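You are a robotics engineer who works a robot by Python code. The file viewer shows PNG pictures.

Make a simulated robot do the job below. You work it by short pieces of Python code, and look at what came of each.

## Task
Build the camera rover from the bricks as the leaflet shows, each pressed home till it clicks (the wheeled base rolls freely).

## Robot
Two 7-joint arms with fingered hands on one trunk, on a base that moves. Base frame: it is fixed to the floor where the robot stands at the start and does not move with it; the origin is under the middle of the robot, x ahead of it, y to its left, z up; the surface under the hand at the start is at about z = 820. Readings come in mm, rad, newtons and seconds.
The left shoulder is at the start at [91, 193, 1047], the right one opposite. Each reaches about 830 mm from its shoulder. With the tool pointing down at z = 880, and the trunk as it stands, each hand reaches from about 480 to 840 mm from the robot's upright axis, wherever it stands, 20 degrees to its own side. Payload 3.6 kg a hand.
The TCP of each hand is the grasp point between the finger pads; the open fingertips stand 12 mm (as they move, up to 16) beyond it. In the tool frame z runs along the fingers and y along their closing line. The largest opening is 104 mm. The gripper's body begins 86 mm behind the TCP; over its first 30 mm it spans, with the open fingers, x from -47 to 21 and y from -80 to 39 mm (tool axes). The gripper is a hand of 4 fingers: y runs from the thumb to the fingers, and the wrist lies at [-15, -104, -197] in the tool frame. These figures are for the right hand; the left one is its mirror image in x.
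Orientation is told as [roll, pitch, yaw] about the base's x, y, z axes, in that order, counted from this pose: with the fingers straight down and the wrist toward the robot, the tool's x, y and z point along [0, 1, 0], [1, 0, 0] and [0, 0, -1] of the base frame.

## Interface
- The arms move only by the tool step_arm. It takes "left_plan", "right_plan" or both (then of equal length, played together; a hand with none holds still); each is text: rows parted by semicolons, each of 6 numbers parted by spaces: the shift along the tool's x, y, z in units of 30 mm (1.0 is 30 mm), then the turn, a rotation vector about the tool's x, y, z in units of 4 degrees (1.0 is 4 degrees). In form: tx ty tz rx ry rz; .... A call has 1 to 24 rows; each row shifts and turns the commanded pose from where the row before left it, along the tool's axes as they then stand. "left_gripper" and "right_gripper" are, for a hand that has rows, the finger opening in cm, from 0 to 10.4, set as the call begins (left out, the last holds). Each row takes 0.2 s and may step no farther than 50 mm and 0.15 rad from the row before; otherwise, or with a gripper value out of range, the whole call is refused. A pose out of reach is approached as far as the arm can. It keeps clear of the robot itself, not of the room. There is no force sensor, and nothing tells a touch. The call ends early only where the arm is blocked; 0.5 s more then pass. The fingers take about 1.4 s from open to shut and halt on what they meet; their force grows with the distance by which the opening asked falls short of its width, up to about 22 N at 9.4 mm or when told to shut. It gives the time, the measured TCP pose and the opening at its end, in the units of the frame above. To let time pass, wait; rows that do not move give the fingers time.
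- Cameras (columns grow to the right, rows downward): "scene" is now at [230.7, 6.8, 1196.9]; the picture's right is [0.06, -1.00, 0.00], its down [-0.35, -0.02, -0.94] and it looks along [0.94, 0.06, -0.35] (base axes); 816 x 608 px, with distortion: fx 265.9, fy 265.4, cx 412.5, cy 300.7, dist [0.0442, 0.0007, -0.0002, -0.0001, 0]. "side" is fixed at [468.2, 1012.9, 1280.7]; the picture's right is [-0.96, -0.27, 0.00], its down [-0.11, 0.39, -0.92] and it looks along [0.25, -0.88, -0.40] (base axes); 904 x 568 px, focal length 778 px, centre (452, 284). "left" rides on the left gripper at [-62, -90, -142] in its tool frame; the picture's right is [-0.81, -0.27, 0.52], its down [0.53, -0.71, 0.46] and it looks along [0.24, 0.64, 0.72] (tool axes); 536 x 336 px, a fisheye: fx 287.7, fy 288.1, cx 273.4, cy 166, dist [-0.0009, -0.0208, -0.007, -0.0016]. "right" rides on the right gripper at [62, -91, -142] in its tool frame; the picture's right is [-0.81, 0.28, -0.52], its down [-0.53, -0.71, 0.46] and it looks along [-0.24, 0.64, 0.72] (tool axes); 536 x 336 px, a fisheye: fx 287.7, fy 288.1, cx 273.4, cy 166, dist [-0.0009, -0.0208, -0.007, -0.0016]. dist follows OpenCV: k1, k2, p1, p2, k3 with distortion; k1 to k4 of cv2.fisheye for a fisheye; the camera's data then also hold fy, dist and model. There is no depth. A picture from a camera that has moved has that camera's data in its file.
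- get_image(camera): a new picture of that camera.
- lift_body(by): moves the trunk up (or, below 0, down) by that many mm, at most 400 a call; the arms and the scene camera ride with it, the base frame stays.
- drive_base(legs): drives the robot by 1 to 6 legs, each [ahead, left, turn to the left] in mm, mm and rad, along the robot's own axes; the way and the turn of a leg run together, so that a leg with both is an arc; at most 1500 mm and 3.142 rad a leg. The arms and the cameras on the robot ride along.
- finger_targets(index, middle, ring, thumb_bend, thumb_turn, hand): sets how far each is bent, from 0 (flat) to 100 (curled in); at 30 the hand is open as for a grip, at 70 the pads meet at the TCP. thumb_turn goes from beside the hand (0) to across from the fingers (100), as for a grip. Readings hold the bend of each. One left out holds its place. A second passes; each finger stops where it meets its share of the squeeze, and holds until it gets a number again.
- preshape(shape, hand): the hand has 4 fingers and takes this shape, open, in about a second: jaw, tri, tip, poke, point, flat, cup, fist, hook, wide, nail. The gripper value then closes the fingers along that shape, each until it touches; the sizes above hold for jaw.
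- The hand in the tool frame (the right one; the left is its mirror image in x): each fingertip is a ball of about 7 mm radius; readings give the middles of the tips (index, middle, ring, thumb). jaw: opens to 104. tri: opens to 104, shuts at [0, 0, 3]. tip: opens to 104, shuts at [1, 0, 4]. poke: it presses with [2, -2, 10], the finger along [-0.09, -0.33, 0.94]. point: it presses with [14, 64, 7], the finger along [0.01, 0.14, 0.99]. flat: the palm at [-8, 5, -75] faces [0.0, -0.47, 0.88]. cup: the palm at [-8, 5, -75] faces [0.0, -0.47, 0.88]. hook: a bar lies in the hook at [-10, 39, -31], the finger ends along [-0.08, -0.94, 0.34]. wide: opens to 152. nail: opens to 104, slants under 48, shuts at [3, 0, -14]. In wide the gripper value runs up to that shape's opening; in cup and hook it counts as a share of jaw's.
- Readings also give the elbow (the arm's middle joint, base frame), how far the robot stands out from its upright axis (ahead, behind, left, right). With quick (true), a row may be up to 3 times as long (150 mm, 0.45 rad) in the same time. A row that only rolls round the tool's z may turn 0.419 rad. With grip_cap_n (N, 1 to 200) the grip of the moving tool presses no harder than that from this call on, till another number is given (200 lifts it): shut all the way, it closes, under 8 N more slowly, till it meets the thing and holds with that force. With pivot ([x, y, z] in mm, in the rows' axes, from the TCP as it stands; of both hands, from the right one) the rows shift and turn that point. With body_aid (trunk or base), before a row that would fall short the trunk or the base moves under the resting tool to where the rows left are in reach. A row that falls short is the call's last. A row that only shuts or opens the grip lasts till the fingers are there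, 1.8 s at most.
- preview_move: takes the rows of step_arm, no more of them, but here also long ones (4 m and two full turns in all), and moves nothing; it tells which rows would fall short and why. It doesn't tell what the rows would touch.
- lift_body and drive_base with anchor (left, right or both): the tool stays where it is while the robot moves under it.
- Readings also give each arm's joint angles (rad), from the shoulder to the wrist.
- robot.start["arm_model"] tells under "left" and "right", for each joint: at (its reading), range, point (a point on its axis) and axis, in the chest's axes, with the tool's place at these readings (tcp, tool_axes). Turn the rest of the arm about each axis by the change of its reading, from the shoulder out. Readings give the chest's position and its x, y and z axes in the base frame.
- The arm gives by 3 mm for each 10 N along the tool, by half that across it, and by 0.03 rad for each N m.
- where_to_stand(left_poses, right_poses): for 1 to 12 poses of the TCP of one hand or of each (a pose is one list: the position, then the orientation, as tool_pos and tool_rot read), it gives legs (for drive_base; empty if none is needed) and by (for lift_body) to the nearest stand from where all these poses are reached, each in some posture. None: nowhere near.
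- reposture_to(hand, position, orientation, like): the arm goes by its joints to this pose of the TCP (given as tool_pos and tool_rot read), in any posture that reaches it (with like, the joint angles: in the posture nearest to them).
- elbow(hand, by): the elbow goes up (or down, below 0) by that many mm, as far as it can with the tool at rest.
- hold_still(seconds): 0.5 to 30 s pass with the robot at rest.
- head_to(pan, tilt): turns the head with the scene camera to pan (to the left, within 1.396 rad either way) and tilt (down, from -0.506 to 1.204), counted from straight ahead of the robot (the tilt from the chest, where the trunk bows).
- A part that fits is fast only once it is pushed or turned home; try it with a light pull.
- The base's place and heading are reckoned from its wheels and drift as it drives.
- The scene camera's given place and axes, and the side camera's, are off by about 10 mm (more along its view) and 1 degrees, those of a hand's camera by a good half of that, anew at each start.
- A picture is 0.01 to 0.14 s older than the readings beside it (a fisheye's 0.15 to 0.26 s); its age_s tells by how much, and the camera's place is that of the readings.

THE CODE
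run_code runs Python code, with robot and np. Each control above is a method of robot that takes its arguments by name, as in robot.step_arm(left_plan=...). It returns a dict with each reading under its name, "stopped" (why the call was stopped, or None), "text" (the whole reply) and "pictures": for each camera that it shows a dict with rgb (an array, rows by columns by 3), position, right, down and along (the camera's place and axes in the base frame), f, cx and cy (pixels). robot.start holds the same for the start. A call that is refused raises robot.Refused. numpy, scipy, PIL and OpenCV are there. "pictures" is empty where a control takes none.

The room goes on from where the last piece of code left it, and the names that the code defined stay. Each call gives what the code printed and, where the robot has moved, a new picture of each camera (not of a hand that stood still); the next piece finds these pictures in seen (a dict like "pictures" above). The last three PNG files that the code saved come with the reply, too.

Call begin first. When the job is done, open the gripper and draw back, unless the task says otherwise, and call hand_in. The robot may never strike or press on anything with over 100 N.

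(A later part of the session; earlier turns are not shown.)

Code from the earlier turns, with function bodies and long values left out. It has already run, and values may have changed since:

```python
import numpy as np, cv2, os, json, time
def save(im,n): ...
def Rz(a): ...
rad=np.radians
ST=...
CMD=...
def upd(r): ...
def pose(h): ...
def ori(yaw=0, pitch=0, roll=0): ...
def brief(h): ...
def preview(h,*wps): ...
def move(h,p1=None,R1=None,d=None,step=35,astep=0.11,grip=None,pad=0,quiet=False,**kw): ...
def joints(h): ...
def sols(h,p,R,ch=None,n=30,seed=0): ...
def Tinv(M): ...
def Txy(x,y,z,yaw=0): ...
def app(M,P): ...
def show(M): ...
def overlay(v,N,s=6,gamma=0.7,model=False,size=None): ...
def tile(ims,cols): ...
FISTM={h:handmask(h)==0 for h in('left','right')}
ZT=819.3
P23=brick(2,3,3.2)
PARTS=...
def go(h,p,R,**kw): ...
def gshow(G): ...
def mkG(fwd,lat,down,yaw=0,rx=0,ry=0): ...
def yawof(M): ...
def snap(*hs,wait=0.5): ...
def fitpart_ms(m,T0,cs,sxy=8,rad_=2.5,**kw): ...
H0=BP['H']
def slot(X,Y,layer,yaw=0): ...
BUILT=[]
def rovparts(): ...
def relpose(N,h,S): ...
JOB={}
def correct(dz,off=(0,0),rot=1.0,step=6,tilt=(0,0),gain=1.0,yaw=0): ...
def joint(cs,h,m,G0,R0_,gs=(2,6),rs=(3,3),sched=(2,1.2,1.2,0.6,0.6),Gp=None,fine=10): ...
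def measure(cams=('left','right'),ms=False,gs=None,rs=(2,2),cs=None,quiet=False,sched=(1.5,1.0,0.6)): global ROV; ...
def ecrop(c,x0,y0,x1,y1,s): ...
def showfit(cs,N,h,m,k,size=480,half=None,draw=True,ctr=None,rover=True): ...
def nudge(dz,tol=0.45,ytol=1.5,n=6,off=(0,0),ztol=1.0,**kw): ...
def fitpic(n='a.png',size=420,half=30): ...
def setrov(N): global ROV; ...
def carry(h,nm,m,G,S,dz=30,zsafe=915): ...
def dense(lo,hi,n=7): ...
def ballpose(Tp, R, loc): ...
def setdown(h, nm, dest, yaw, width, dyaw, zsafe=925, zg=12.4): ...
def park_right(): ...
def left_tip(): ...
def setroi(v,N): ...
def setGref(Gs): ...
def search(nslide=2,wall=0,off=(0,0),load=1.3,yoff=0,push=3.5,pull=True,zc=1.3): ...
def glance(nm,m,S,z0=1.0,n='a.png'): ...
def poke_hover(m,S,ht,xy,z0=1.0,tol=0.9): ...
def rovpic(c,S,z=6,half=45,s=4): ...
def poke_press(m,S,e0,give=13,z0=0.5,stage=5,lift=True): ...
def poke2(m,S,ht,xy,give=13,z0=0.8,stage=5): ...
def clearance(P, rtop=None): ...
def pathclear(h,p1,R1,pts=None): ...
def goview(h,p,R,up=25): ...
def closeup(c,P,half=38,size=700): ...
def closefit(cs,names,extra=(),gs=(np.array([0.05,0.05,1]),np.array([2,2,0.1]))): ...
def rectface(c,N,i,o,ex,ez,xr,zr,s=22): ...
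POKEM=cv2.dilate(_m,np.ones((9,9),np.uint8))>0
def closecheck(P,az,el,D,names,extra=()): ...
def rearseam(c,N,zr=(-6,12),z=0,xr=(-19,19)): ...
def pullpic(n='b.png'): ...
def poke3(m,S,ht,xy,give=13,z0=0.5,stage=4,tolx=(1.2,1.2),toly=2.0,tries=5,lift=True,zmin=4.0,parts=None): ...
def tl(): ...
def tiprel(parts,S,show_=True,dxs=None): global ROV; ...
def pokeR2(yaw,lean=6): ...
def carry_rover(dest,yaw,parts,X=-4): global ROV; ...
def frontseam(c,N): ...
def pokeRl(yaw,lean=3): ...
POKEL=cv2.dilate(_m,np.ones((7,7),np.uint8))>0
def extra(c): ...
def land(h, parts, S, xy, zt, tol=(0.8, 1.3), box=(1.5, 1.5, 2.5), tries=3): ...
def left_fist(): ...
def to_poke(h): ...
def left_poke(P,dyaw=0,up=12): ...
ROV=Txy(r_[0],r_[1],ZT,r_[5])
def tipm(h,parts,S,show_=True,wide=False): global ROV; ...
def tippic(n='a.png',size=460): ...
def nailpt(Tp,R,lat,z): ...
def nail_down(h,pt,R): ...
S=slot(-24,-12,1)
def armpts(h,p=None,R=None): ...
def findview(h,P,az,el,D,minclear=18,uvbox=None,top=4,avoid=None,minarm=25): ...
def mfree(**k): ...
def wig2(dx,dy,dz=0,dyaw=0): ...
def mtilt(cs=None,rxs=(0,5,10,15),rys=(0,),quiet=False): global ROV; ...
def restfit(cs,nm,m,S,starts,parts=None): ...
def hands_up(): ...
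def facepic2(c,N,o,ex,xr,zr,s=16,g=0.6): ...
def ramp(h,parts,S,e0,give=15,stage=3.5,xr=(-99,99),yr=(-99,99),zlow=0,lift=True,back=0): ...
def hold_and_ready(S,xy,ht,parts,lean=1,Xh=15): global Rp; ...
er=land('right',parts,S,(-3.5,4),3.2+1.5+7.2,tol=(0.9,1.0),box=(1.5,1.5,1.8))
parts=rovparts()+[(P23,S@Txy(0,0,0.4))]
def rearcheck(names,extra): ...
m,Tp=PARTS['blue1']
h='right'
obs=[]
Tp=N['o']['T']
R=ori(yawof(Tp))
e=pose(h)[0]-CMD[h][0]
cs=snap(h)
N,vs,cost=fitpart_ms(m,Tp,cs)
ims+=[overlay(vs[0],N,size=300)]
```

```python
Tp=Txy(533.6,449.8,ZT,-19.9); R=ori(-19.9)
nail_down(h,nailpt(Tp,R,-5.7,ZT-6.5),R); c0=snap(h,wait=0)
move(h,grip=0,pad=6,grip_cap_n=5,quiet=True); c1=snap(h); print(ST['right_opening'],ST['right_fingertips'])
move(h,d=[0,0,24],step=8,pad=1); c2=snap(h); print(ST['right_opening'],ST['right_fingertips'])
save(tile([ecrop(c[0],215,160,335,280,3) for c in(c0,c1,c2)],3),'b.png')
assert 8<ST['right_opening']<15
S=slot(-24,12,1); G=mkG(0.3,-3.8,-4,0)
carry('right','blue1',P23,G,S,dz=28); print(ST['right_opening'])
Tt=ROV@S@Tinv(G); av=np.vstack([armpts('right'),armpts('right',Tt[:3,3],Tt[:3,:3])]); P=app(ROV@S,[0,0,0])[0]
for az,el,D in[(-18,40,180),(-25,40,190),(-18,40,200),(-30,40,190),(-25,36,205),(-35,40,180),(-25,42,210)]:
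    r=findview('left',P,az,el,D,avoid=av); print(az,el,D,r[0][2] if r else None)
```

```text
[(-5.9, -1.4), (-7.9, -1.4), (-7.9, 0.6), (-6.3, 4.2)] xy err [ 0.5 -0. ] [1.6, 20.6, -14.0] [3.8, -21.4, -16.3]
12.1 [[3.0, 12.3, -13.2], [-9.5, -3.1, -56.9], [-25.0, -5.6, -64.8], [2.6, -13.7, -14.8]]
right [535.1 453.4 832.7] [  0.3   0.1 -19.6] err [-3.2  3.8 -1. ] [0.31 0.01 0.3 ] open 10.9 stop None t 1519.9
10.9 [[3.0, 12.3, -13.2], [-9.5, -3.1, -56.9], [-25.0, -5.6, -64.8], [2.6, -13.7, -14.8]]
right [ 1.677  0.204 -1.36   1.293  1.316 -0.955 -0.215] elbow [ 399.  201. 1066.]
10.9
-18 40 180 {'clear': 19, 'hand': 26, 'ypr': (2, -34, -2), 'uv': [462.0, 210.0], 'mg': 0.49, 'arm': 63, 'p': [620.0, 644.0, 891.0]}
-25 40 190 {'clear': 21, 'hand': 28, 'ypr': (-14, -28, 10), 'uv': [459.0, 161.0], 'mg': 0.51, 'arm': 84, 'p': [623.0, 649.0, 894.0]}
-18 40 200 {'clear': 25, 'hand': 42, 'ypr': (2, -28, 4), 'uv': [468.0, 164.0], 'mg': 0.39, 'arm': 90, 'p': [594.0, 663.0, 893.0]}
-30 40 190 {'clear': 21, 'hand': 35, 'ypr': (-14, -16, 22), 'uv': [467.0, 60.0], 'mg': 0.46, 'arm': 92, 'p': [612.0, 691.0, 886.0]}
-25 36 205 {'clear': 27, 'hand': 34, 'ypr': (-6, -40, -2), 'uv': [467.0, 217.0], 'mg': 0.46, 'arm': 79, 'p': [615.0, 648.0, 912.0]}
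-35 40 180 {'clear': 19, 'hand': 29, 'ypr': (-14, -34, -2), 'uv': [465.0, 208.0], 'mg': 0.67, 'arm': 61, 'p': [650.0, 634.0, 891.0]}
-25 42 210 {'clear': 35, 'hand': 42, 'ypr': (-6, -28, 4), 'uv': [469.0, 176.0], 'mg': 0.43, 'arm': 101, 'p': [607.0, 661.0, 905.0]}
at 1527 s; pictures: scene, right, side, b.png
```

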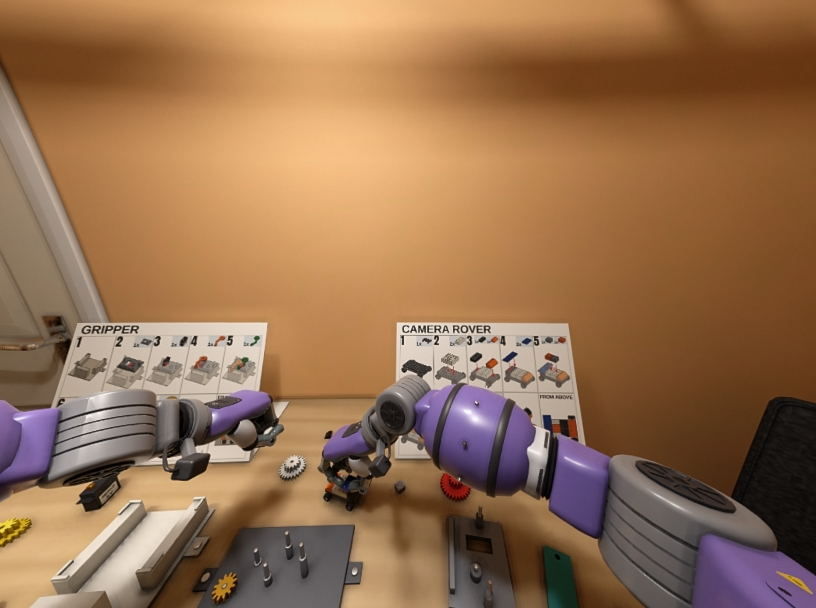

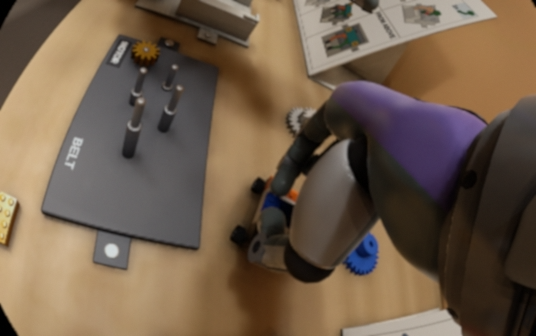

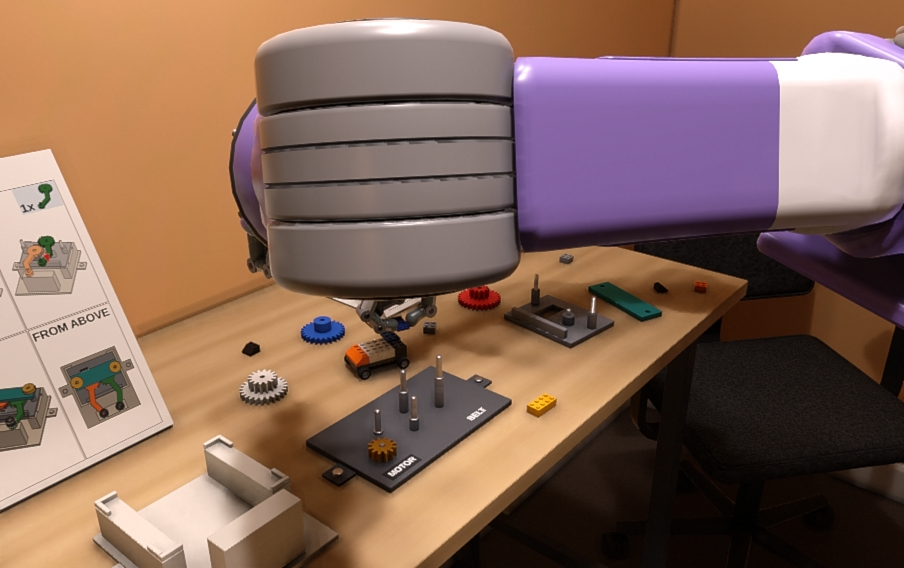

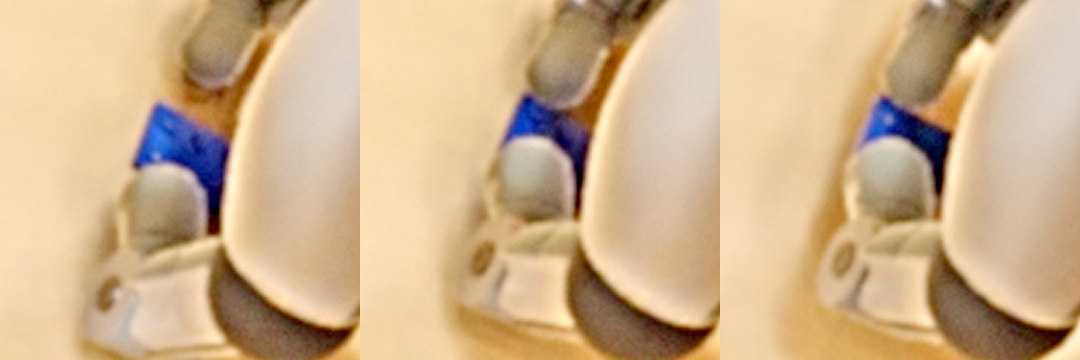

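```python
_m=np.zeros((336,536),np.uint8)
cv2.fillPoly(_m,[np.array([(330,95),(308,150),(289,198),(284,232),(260,232),(247,245),(247,266),(290,272),(305,283),(335,270),(420,262),(440,336),(536,336),(536,95),(400,90),(345,80)])],1)
cv2.circle(_m,(272,221),13,1,-1); NAILM=cv2.dilate(_m,np.ones((5,5),np.uint8))>0
def extra(c):
    sh=c['shape'][c['name']]
    if sh=='fist': return FISTM[c['name']]
    if sh=='poke': return POKEM if c['name']=='right' else POKEL
    if sh=='nail' and c['name']=='right': return NAILM
    return None
p,R,info=findview('left',P,-18,40,200,avoid=av)[0]; goview('left',p,R)
print(mtilt(rxs=(-6,0,6))); move('right',d=[0,0,-10],quiet=True); print(mtilt(rxs=(0,)),gshow(JOB['G'])); fitpic(half=24)
```

```text
-6 0 [ 1.01  4.32 29.92 -4.97 -1.29 -0.03] 1.076
    0 0 [ 1.15  3.9  29.7  -4.96 -0.93  0.16] 1.07
    6 0 [ 2.08  5.2  30.68 -2.81  1.39 -4.54] 1.113
[ 1.15  3.9  29.7  -4.96 -0.93  0.16]
    0 0 [ 1.91  3.14 19.95 -7.24 -1.72 -0.01] 1.083
[ 1.91  3.14 19.95 -7.24 -1.72 -0.01] [-0.29 -4.89  6.48 -7.31 -1.47 -0.  ]
at 1531 s; pictures: scene, right, left, side, a.png
```

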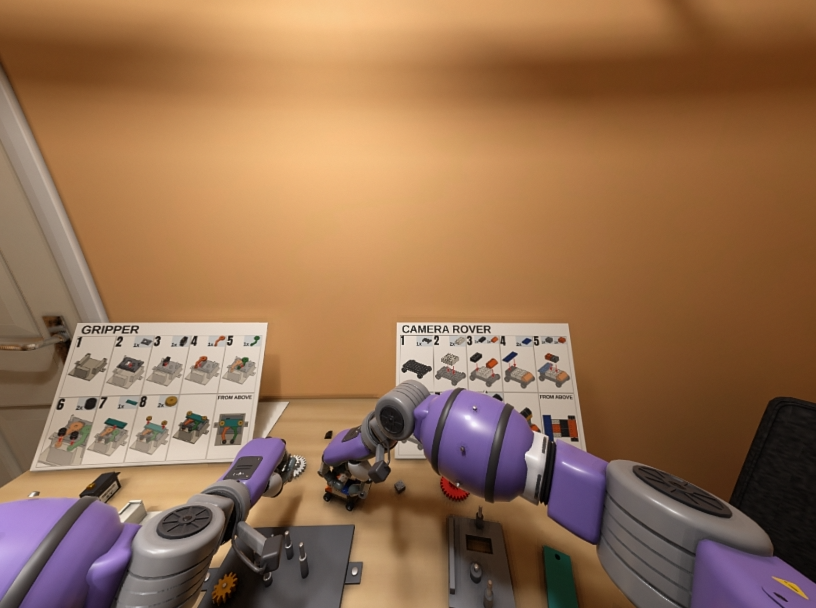

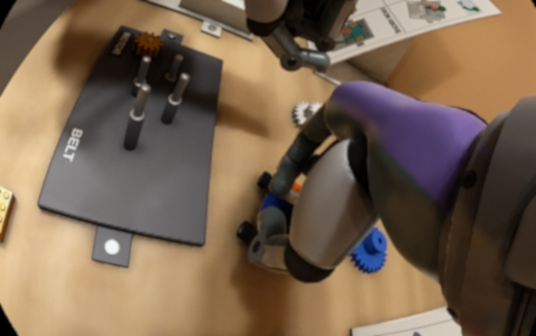

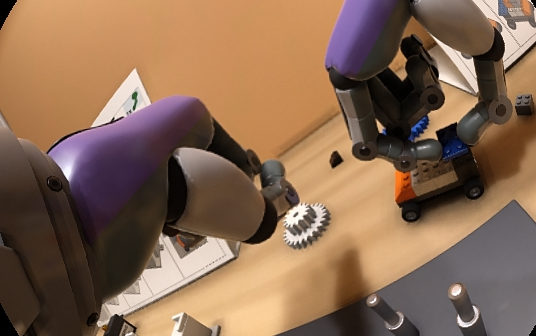

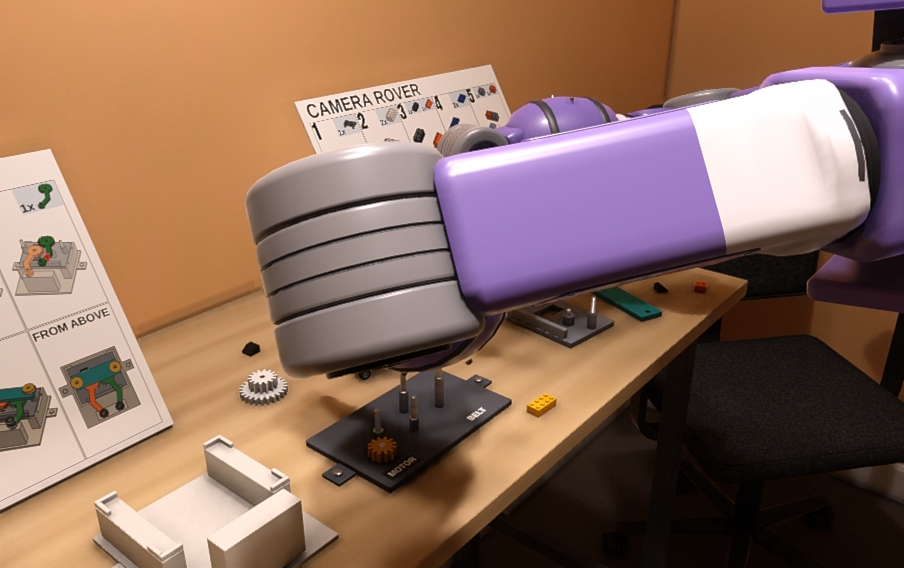

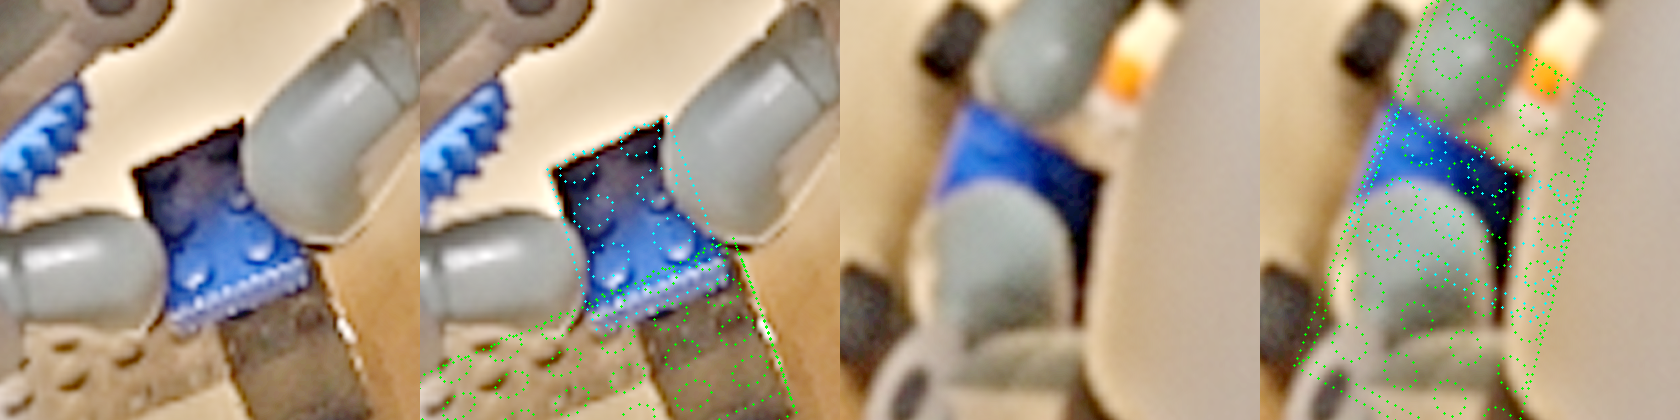

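```python
setGref([JOB['G']])
correct(11,(0,1.5),tilt=(1.5,0)); measure(gs=(1.0,2.5)); JOB['Gs']=JOB['Gs'][-1:]
correct(6,(0,1.5),tilt=(1.5,0),rot=0.7); measure(gs=(1.0,2.5)); setGref(JOB['Gs'])
ok=nudge(4.0,off=(0,1.3),tol=0.45,ytol=1.3,n=6); print(ok); fitpic(half=24)
```

```text
Gref [-0.29 -4.89  6.48 -7.31 -1.47 -0.  ]
rel [-0.67  2.76 13.29  4.15  1.36 -1.37] G [ 0.13 -3.61  7.23 -4.81 -0.2  -1.84] rov [613.85 554.41  69.93] e [-3.7  1.9  0.8] cost [1.48, 0.67]
rel [ 0.28  0.62  4.91 -2.22  0.72 -0.2 ] G [ 0.13 -4.01  6.49 -9.2  -0.25 -1.75] rov [613.74 554.19  69.93] e [-3.2  1.7  0.5] cost [1.48, 0.61]
Gref [ 0.13 -3.81  6.86 -7.01 -0.23 -1.8 ]
rel [ 1.06  0.81  3.45 -0.04  0.71  0.18] G [ 0.15 -3.73  6.88 -7.03 -0.21 -1.36] rov [613.68 555.04  69.96] e [-2.4  3.3 -0.5] cost [1.53, 0.6]
rel [-0.84  1.24  3.3   0.11  0.57  0.63] G [-0.29 -3.73  6.87 -7.01 -0.24 -0.85] rov [614.4  554.8   69.96] e [-1.9  2.5 -0.6] cost [1.53, 0.57]
rel [1.34 1.69 4.23 0.1  0.47 0.82] G [-0.12 -3.95  6.95 -7.03 -0.3  -0.6 ] rov [614.21 554.38  69.99] e [-2.2  3.5 -0.5] cost [1.55, 0.6]
rel [-0.12  1.77  4.12  0.07  0.68 -2.34] G [-0.54 -3.58  6.82 -7.01 -0.48 -3.83] rov [613.73 554.81  69.94] e [-2.7  4.  -0.5] cost [1.47, 0.6]
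rel [-0.01  1.8   4.21 -0.12  0.95 -2.95] G [-0.42 -3.66  6.84 -6.99 -0.5  -5.4 ] rov [613.64 554.92  69.96] e [-3.3  4.1 -0.4] cost [1.52, 0.57]
rel [-0.38  1.24  3.2   0.07  0.33  3.11] G [-0.85 -4.08  6.75 -7.01 -0.51 -1.28] rov [614.03 554.99  69.98] e [-3.2  4.2 -1.3] cost [1.55, 0.6]
False
at 1540 s; pictures: scene, right, side, a.png
```

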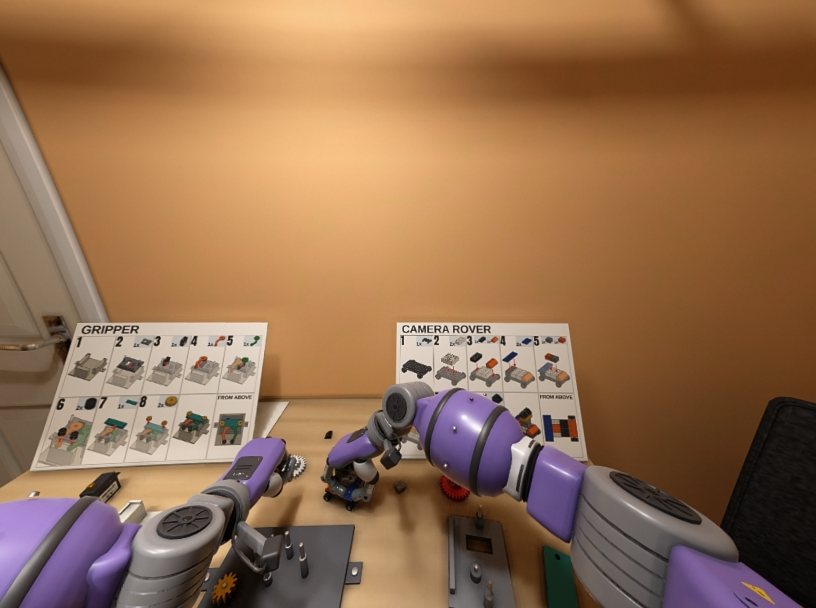

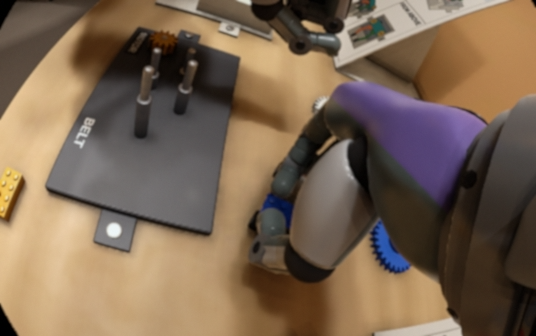

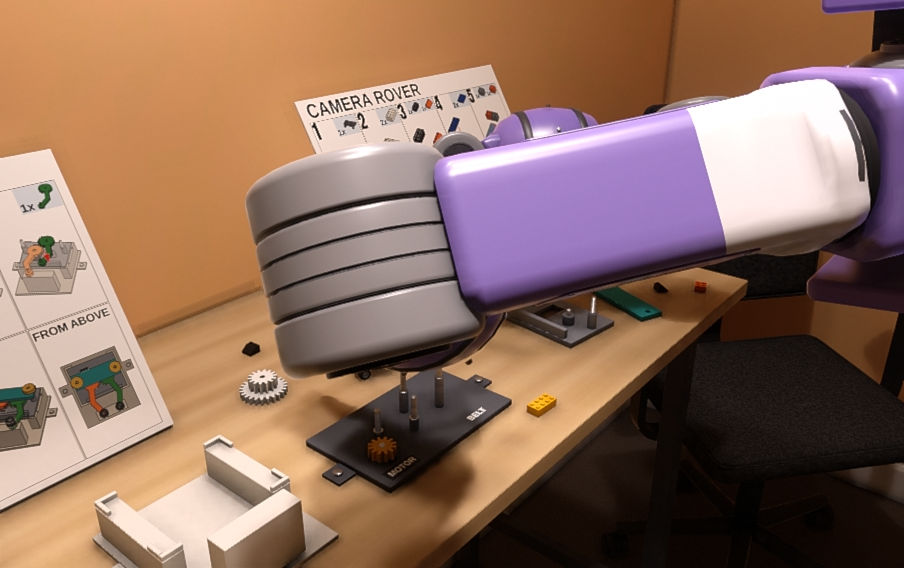

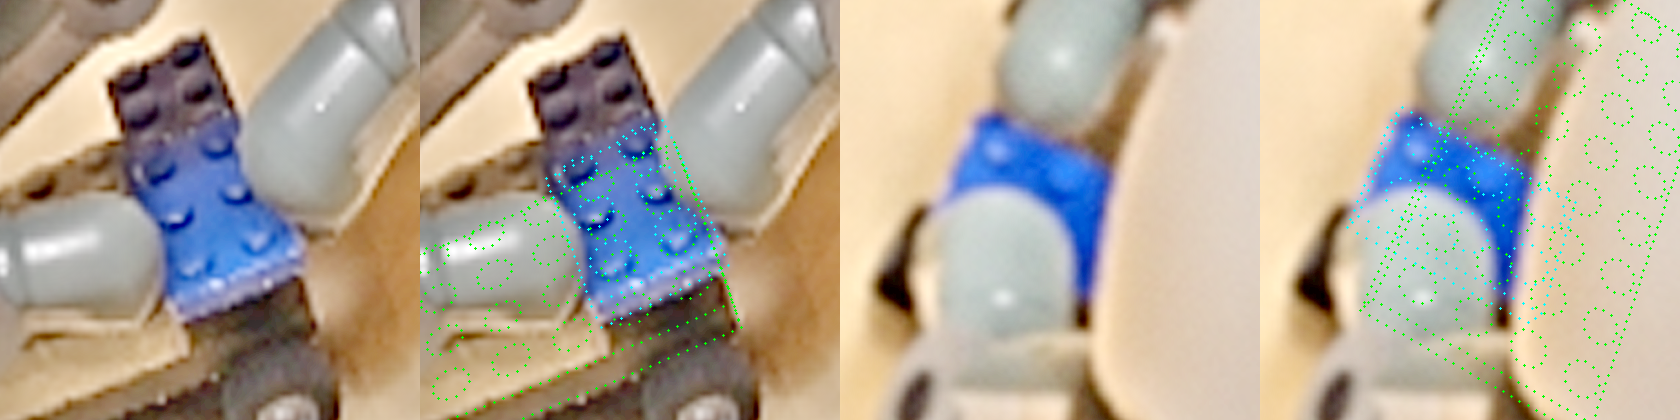

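```python
s=wig2(0.3,0,-0.8,-1.5)
s=wig2(0,0,-1.0,0)
fitpic(half=24)
```

```text
rel [ 0.16  0.24  3.61 -2.26 -2.25  1.15] G [-0.63 -4.31  6.74 -9.34 -3.15 -1.44] rov [613.99 554.43  69.92] give -0.1
  rel [ 0.16  0.13  1.74 -0.14 -2.73  3.97] G [-0.76 -4.37  6.68 -7.27 -3.27  1.4 ] rov [613.71 555.02  69.9 ] give -0.9
at 1542 s; pictures: scene, side, a.png
```

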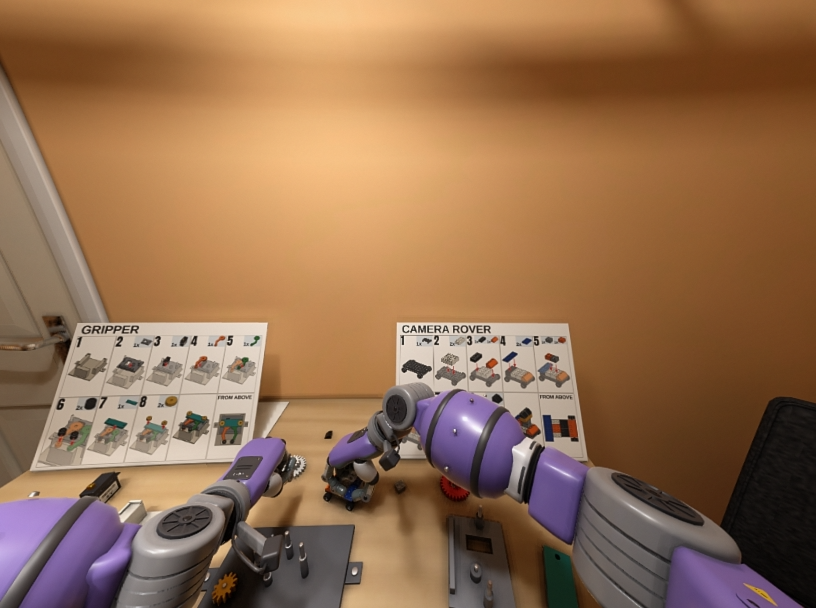

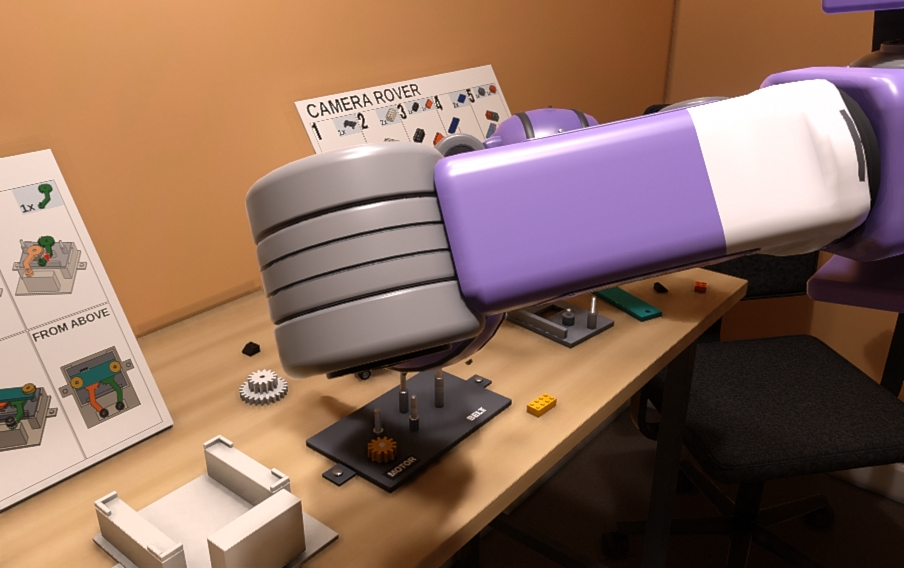

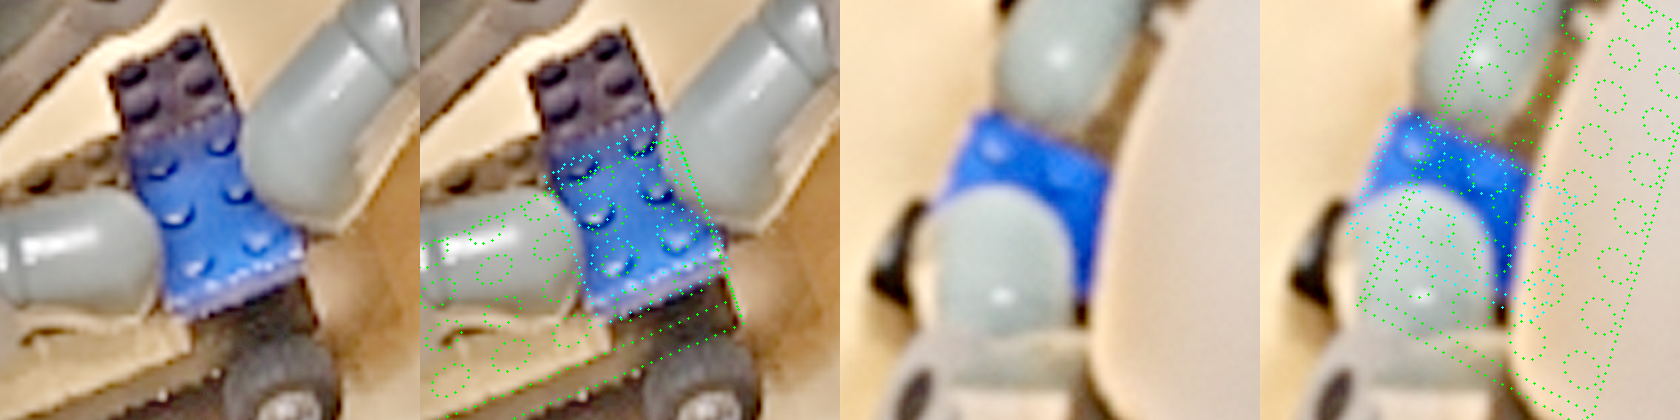

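```python
s=wig2(0,0,0,-3.3)
s=wig2(0,-0.3,-0.8,0)
fitpic(half=24)
```

```text
rel [ 0.04  0.07  1.38  1.15 -2.64  0.19] G [-0.76 -4.51  6.38 -5.98 -3.27  0.58] rov [613.64 554.96  69.94] give -0.9
  rel [-0.18  0.2   2.1  -1.06 -1.67 -2.67] G [-0.69 -4.39  6.93 -8.15 -2.68 -2.31] rov [613.77 554.71  70.01] give 0.0
at 1544 s; pictures: scene, right, side, a.png
```

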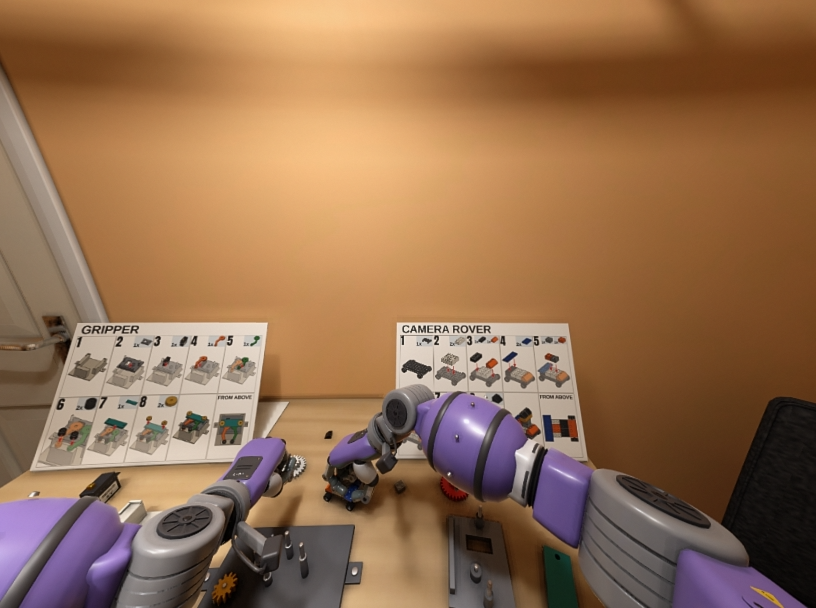

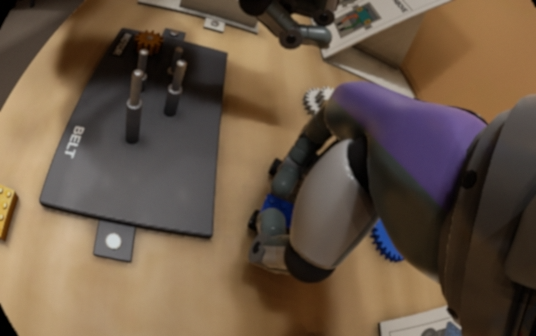

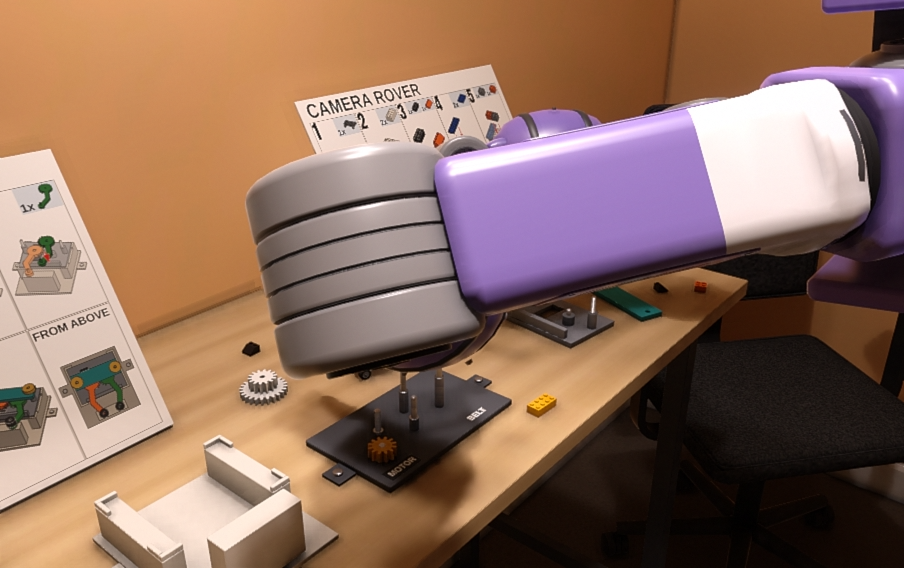

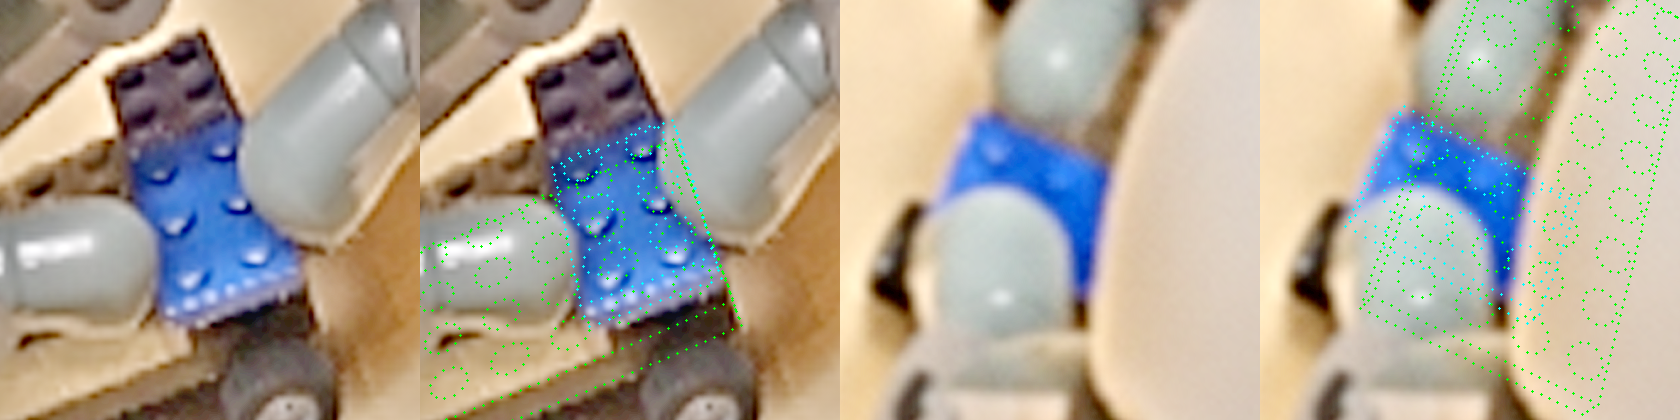

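```python
def mms(cs=None,offs=((0,0,0),(0,1.2,0),(0,-1.2,0),(0,0,-1.2),(0,0,1.2)),Gp=None,gs=(1.0,3),quiet=False):
    global ROV
    h=JOB['h']; cs=cs or snap('left','right'); res=[]; Gp=JOB['G'] if Gp is None else Gp
    for o in offs:
        N,vs,cost=joint(cs,h,JOB['m'],JOB['G']@Txy(*o),ROV,gs,(2,2),sched=(1.5,1.0,1.0,0.6),Gp=Gp); res.append((vs[0].cost,N,vs))
        if not quiet: print('   ',o,show(relpose(N,h,JOB['S'])),[round(v.cost,3) for v in vs])
    _,N,vs=min(res,key=lambda a:a[0]); ROV=N['rov']['T'].copy(); JOB['G']=N['g']['T'].copy(); JOB.update(N=N,vs=vs,cs=cs,rel=relpose(N,h,JOB['S'])); s=show(JOB['rel'])
    print('  rel',s,'G',gshow(JOB['G']),'rov',show(ROV)[[0,1,5]],'give %.1f'%(N[h]['T'][2,3]-CMD[h][0][2])); return s
s=mms(JOB['cs'])
save(tile([showfit(JOB['cs'],JOB['N'],'right',P23,0,700,draw=d,half=24,rover=False) for d in(False,True)],2),'a.png')
```

```text
(0, 0, 0) [-0.3   0.3   2.3  -1.84 -0.99 -3.34] [1.651, 0.635]
    (0, 1.2, 0) [-0.31  0.19  1.65 -4.98 -2.24 -1.46] [1.604, 0.597]
    (0, -1.2, 0) [-0.29  0.29  2.4  -1.65 -0.68 -3.46] [1.649, 0.637]
    (0, 0, -1.2) [-0.3   0.18  1.62 -5.02 -1.89 -1.33] [1.603, 0.598]
    (0, 0, 1.2) [-0.29  0.3   2.42 -1.66 -0.71 -3.44] [1.651, 0.635]
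  rel [-0.3   0.18  1.62 -5.02 -1.89 -1.33] G [ -0.98  -4.39   6.73 -12.13  -2.73  -0.98] rov [613.72 554.61  69.97] give -0.3
at 1544 s; pictures: a.png
```

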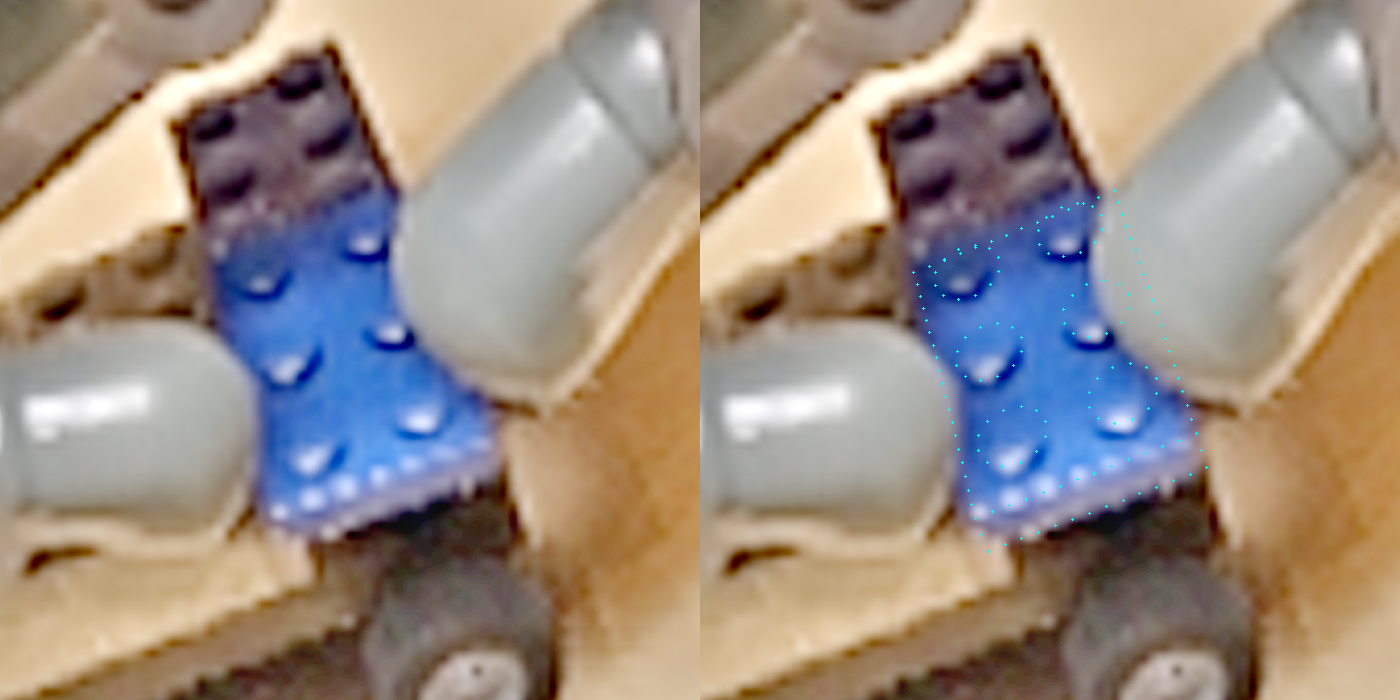

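```python
move('right',d=[0,0,3],quiet=True); s=mms(offs=((0,0,0),(0,0,-1.2),(0,0,1.2)),quiet=True)
correct(4.3,(0,1.8),tilt=(4,0)); s=mms(offs=((0,0,0),(0,0,-1.2),(0,0,1.2)),quiet=True)
for k in range(3):
    if abs(s[0])<0.4 and abs(s[1]-1.8)<0.6 and abs(s[2]-3.6)<0.8: break
    h='right'; move(h,d=(ROV@S)[:3,:3]@([-s[0]*0.8,(1.8-s[1])*0.8,3.6-s[2]]),quiet=True); s=mms(offs=((0,0,0),(0,0,-1.2),(0,0,1.2)),quiet=True)
save(tile([showfit(JOB['cs'],JOB['N'],'right',P23,0,560,draw=d,half=24,rover=False) for d in(False,True)],2),'a.png')
```

```text
rel [-0.06  0.11  3.6  -2.43 -2.67 -0.72] G [-0.92 -4.29  6.67 -9.56 -3.44 -0.36] rov [613.52 554.71  69.89] give -1.2
  rel [1.9  1.68 4.84 1.55 4.61 2.71] G [  0.36  -4.39   7.18 -12.04   2.08   1.69] rov [613.43 553.89  69.9 ] give -1.1
  rel [-0.02  1.96  4.77  1.34  5.66  2.66] G [ -0.05  -4.22   7.67 -12.34   2.83   1.52] rov [613.48 554.44  69.9 ] give -0.5
  rel [-0.24  2.37  2.64  0.56  4.27  3.35] G [ -0.01  -4.19   6.65 -13.19   1.85   2.38] rov [613.56 554.23  69.89] give -0.5
  rel [0.15 0.9  3.22 0.86 4.03 4.1 ] G [ -0.33  -4.17   7.37 -12.92   1.81   3.23] rov [613.43 554.13  69.95] give -1.6
at 1550 s; pictures: scene, right, side, a.png
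```

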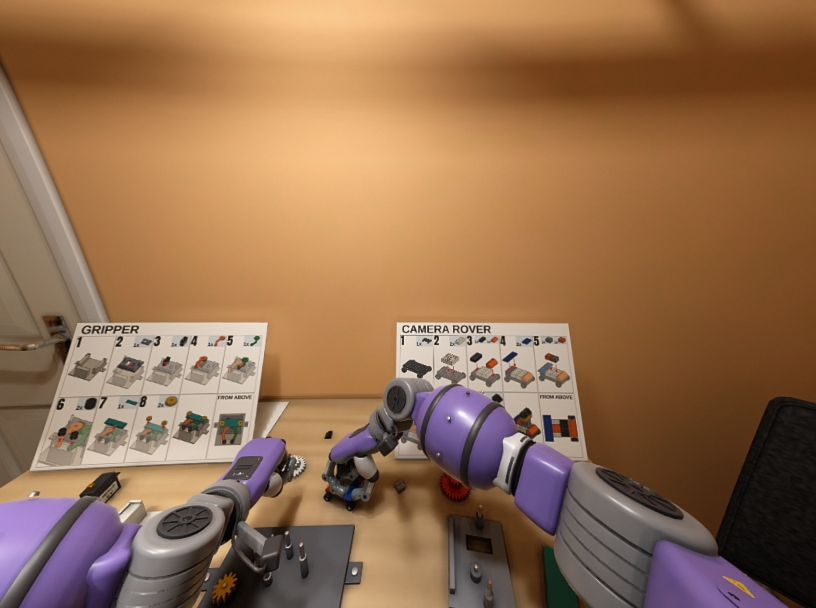

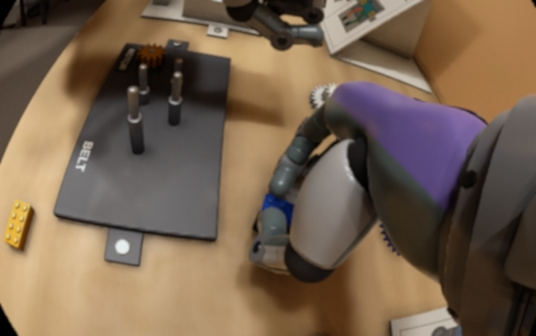

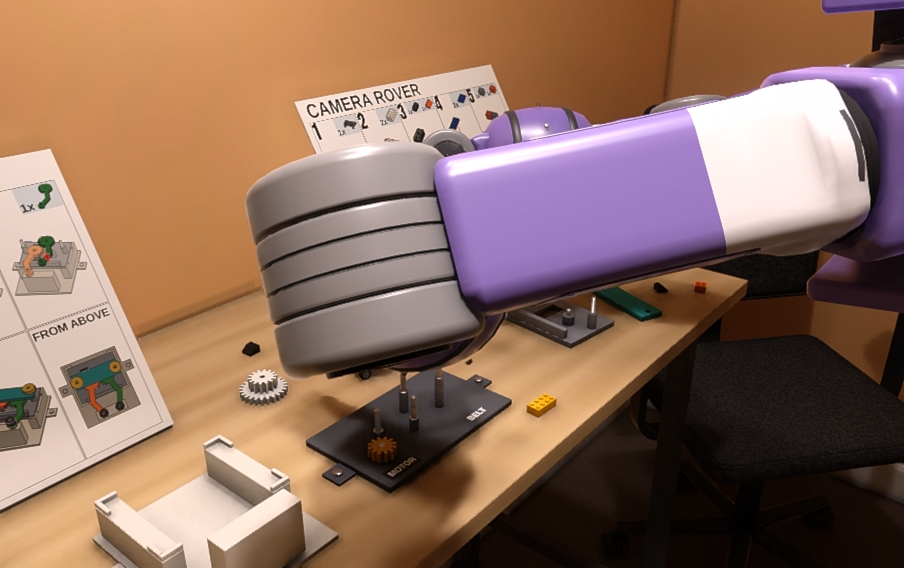

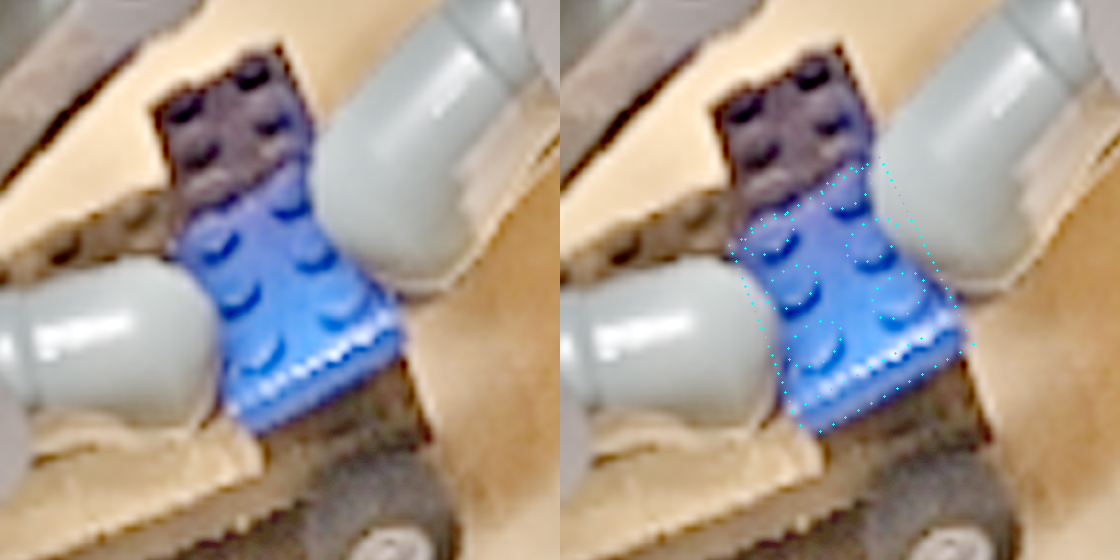

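```python
O3=((0,0,0),(0,0,-1.2),(0,0,1.2))
correct(3.4,(0,1.6),tilt=(3,0),rot=0.75); s=mms(offs=O3,quiet=True)
def wig3(dx,dy,dz=0,dyaw=0):
    h=JOB['h']; N=JOB['N']; arm=N[h]['T'][:3,3]-(N[h]['T']@N['g']['T'])[:3,3]; dR=Rz(rad(dyaw))
    move(h,d=(ROV@JOB['S'])[:3,:3]@[dx,dy,dz]+dR@arm-arm,R1=dR@CMD[h][1],quiet=True,step=10); print('wig',np.round([dx,dy,dz,dyaw],1),end=''); return mms(offs=O3,quiet=True)
s=wig3(-0.8*s[0],0.8*(1.5-s[1]),2.0-s[2],-0.6*s[5])
def bigpic(n='a.png'): save(tile([showfit(JOB['cs'],JOB['N'],JOB['h'],JOB['m'],0,520,draw=d,half=24,rover=False) for d in(False,True)],2),n)
bigpic()
```

```text
rel [-0.45  1.54  3.77  2.93  1.01  1.52] G [ -0.15  -4.24   7.13 -12.4    1.68   3.4 ] rov [613.76 554.21  69.93] give -1.0
wig [ 0.4 -0.  -1.8 -0.9]  rel [ 0.75  2.18  2.86 -2.18 -7.73 -3.97] G [ -0.02  -3.67   8.08 -17.71  -7.87   1.56] rov [613.25 553.44  70.06] give -1.2
at 1553 s; pictures: scene, right, side, a.png
```

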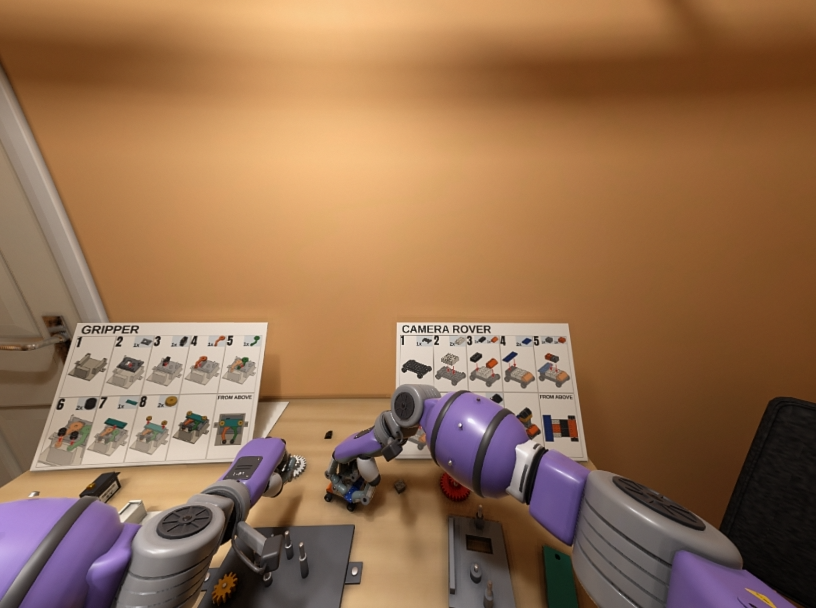

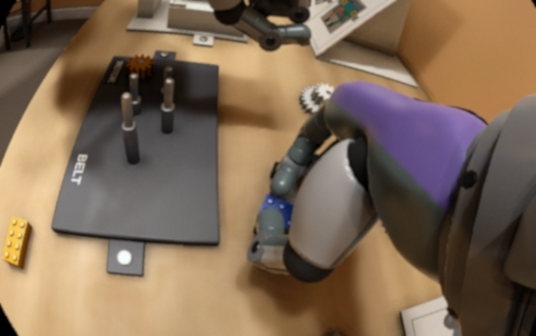

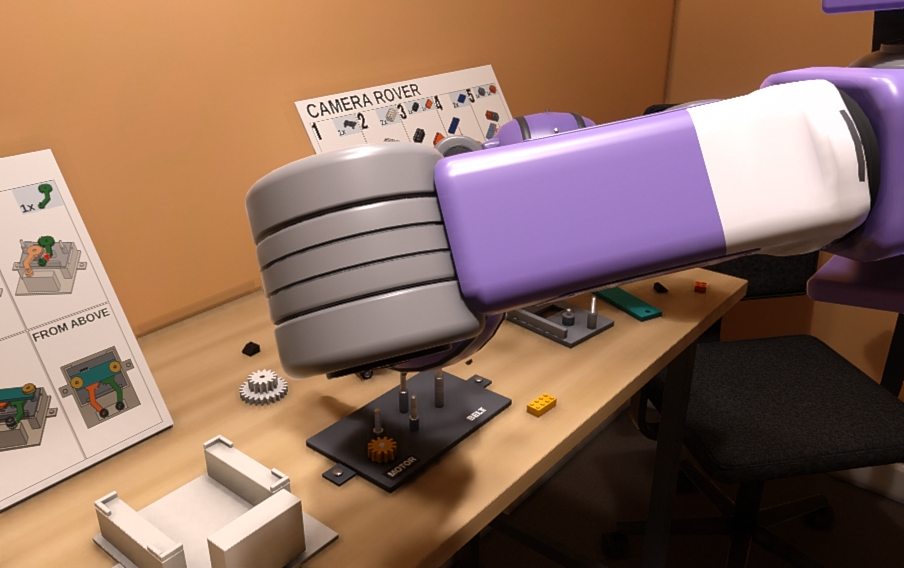

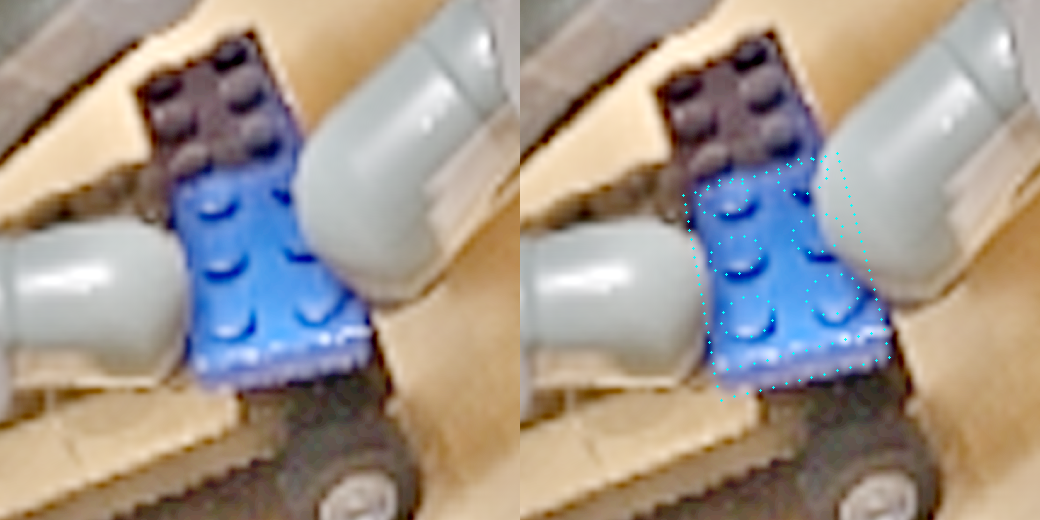

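```python
h='right'; move(h,d=[0,0,30],step=6,quiet=True); print(ST['right_opening'])
move('left',d=[0,20,40],quiet=True)
R=ori(50); Gn=JOB['G']
go(h,[560,470,885],ori(60),step=15,astep=0.06,quiet=True); go(h,[540,455,835],R,step=12,astep=0.06,quiet=True); upd(robot.hold_still(seconds=0.5))
move(h,d=[0,0,ZT-2-pose(h)[0][2]],step=4,quiet=True); upd(robot.hold_still(seconds=0.5)); move(h,d=[0,0,ZT-6.0-pose(h)[0][2]],step=2,quiet=True); c0=snap(h); brief(h)
move(h,grip=27,pad=5,quiet=True,grip_cap_n=12); c1=snap(h); pt=pose(h)[0]+R@[-4,0,0]
move(h,d=[0,0,25],step=6,quiet=True); move(h,d=R@[-14,0,0],quiet=True); c2=snap(h)
N,vs,cost=fitpart_ms(P23,Txy(pt[0],pt[1],ZT,50),c2); Tp=N['o']['T']; print(show(Tp),cost)
save(tile([ecrop(c[0],215,160,335,280,3) for c in(c0,c1)]+[overlay(vs[0],N,size=360)],3),'a.png')
```

```text
10.8
right [537.9 458.  813.7] [ 0.2  0.1 50.2] err [-2.1  3.   0.4] [0.07 0.17 0.25] open 10.9 stop None t 1561.6
[543.74 457.27 819.29  -0.     0.    49.96] 0.8218282461166382
at 1567 s; pictures: scene, right, left, side, a.png
```

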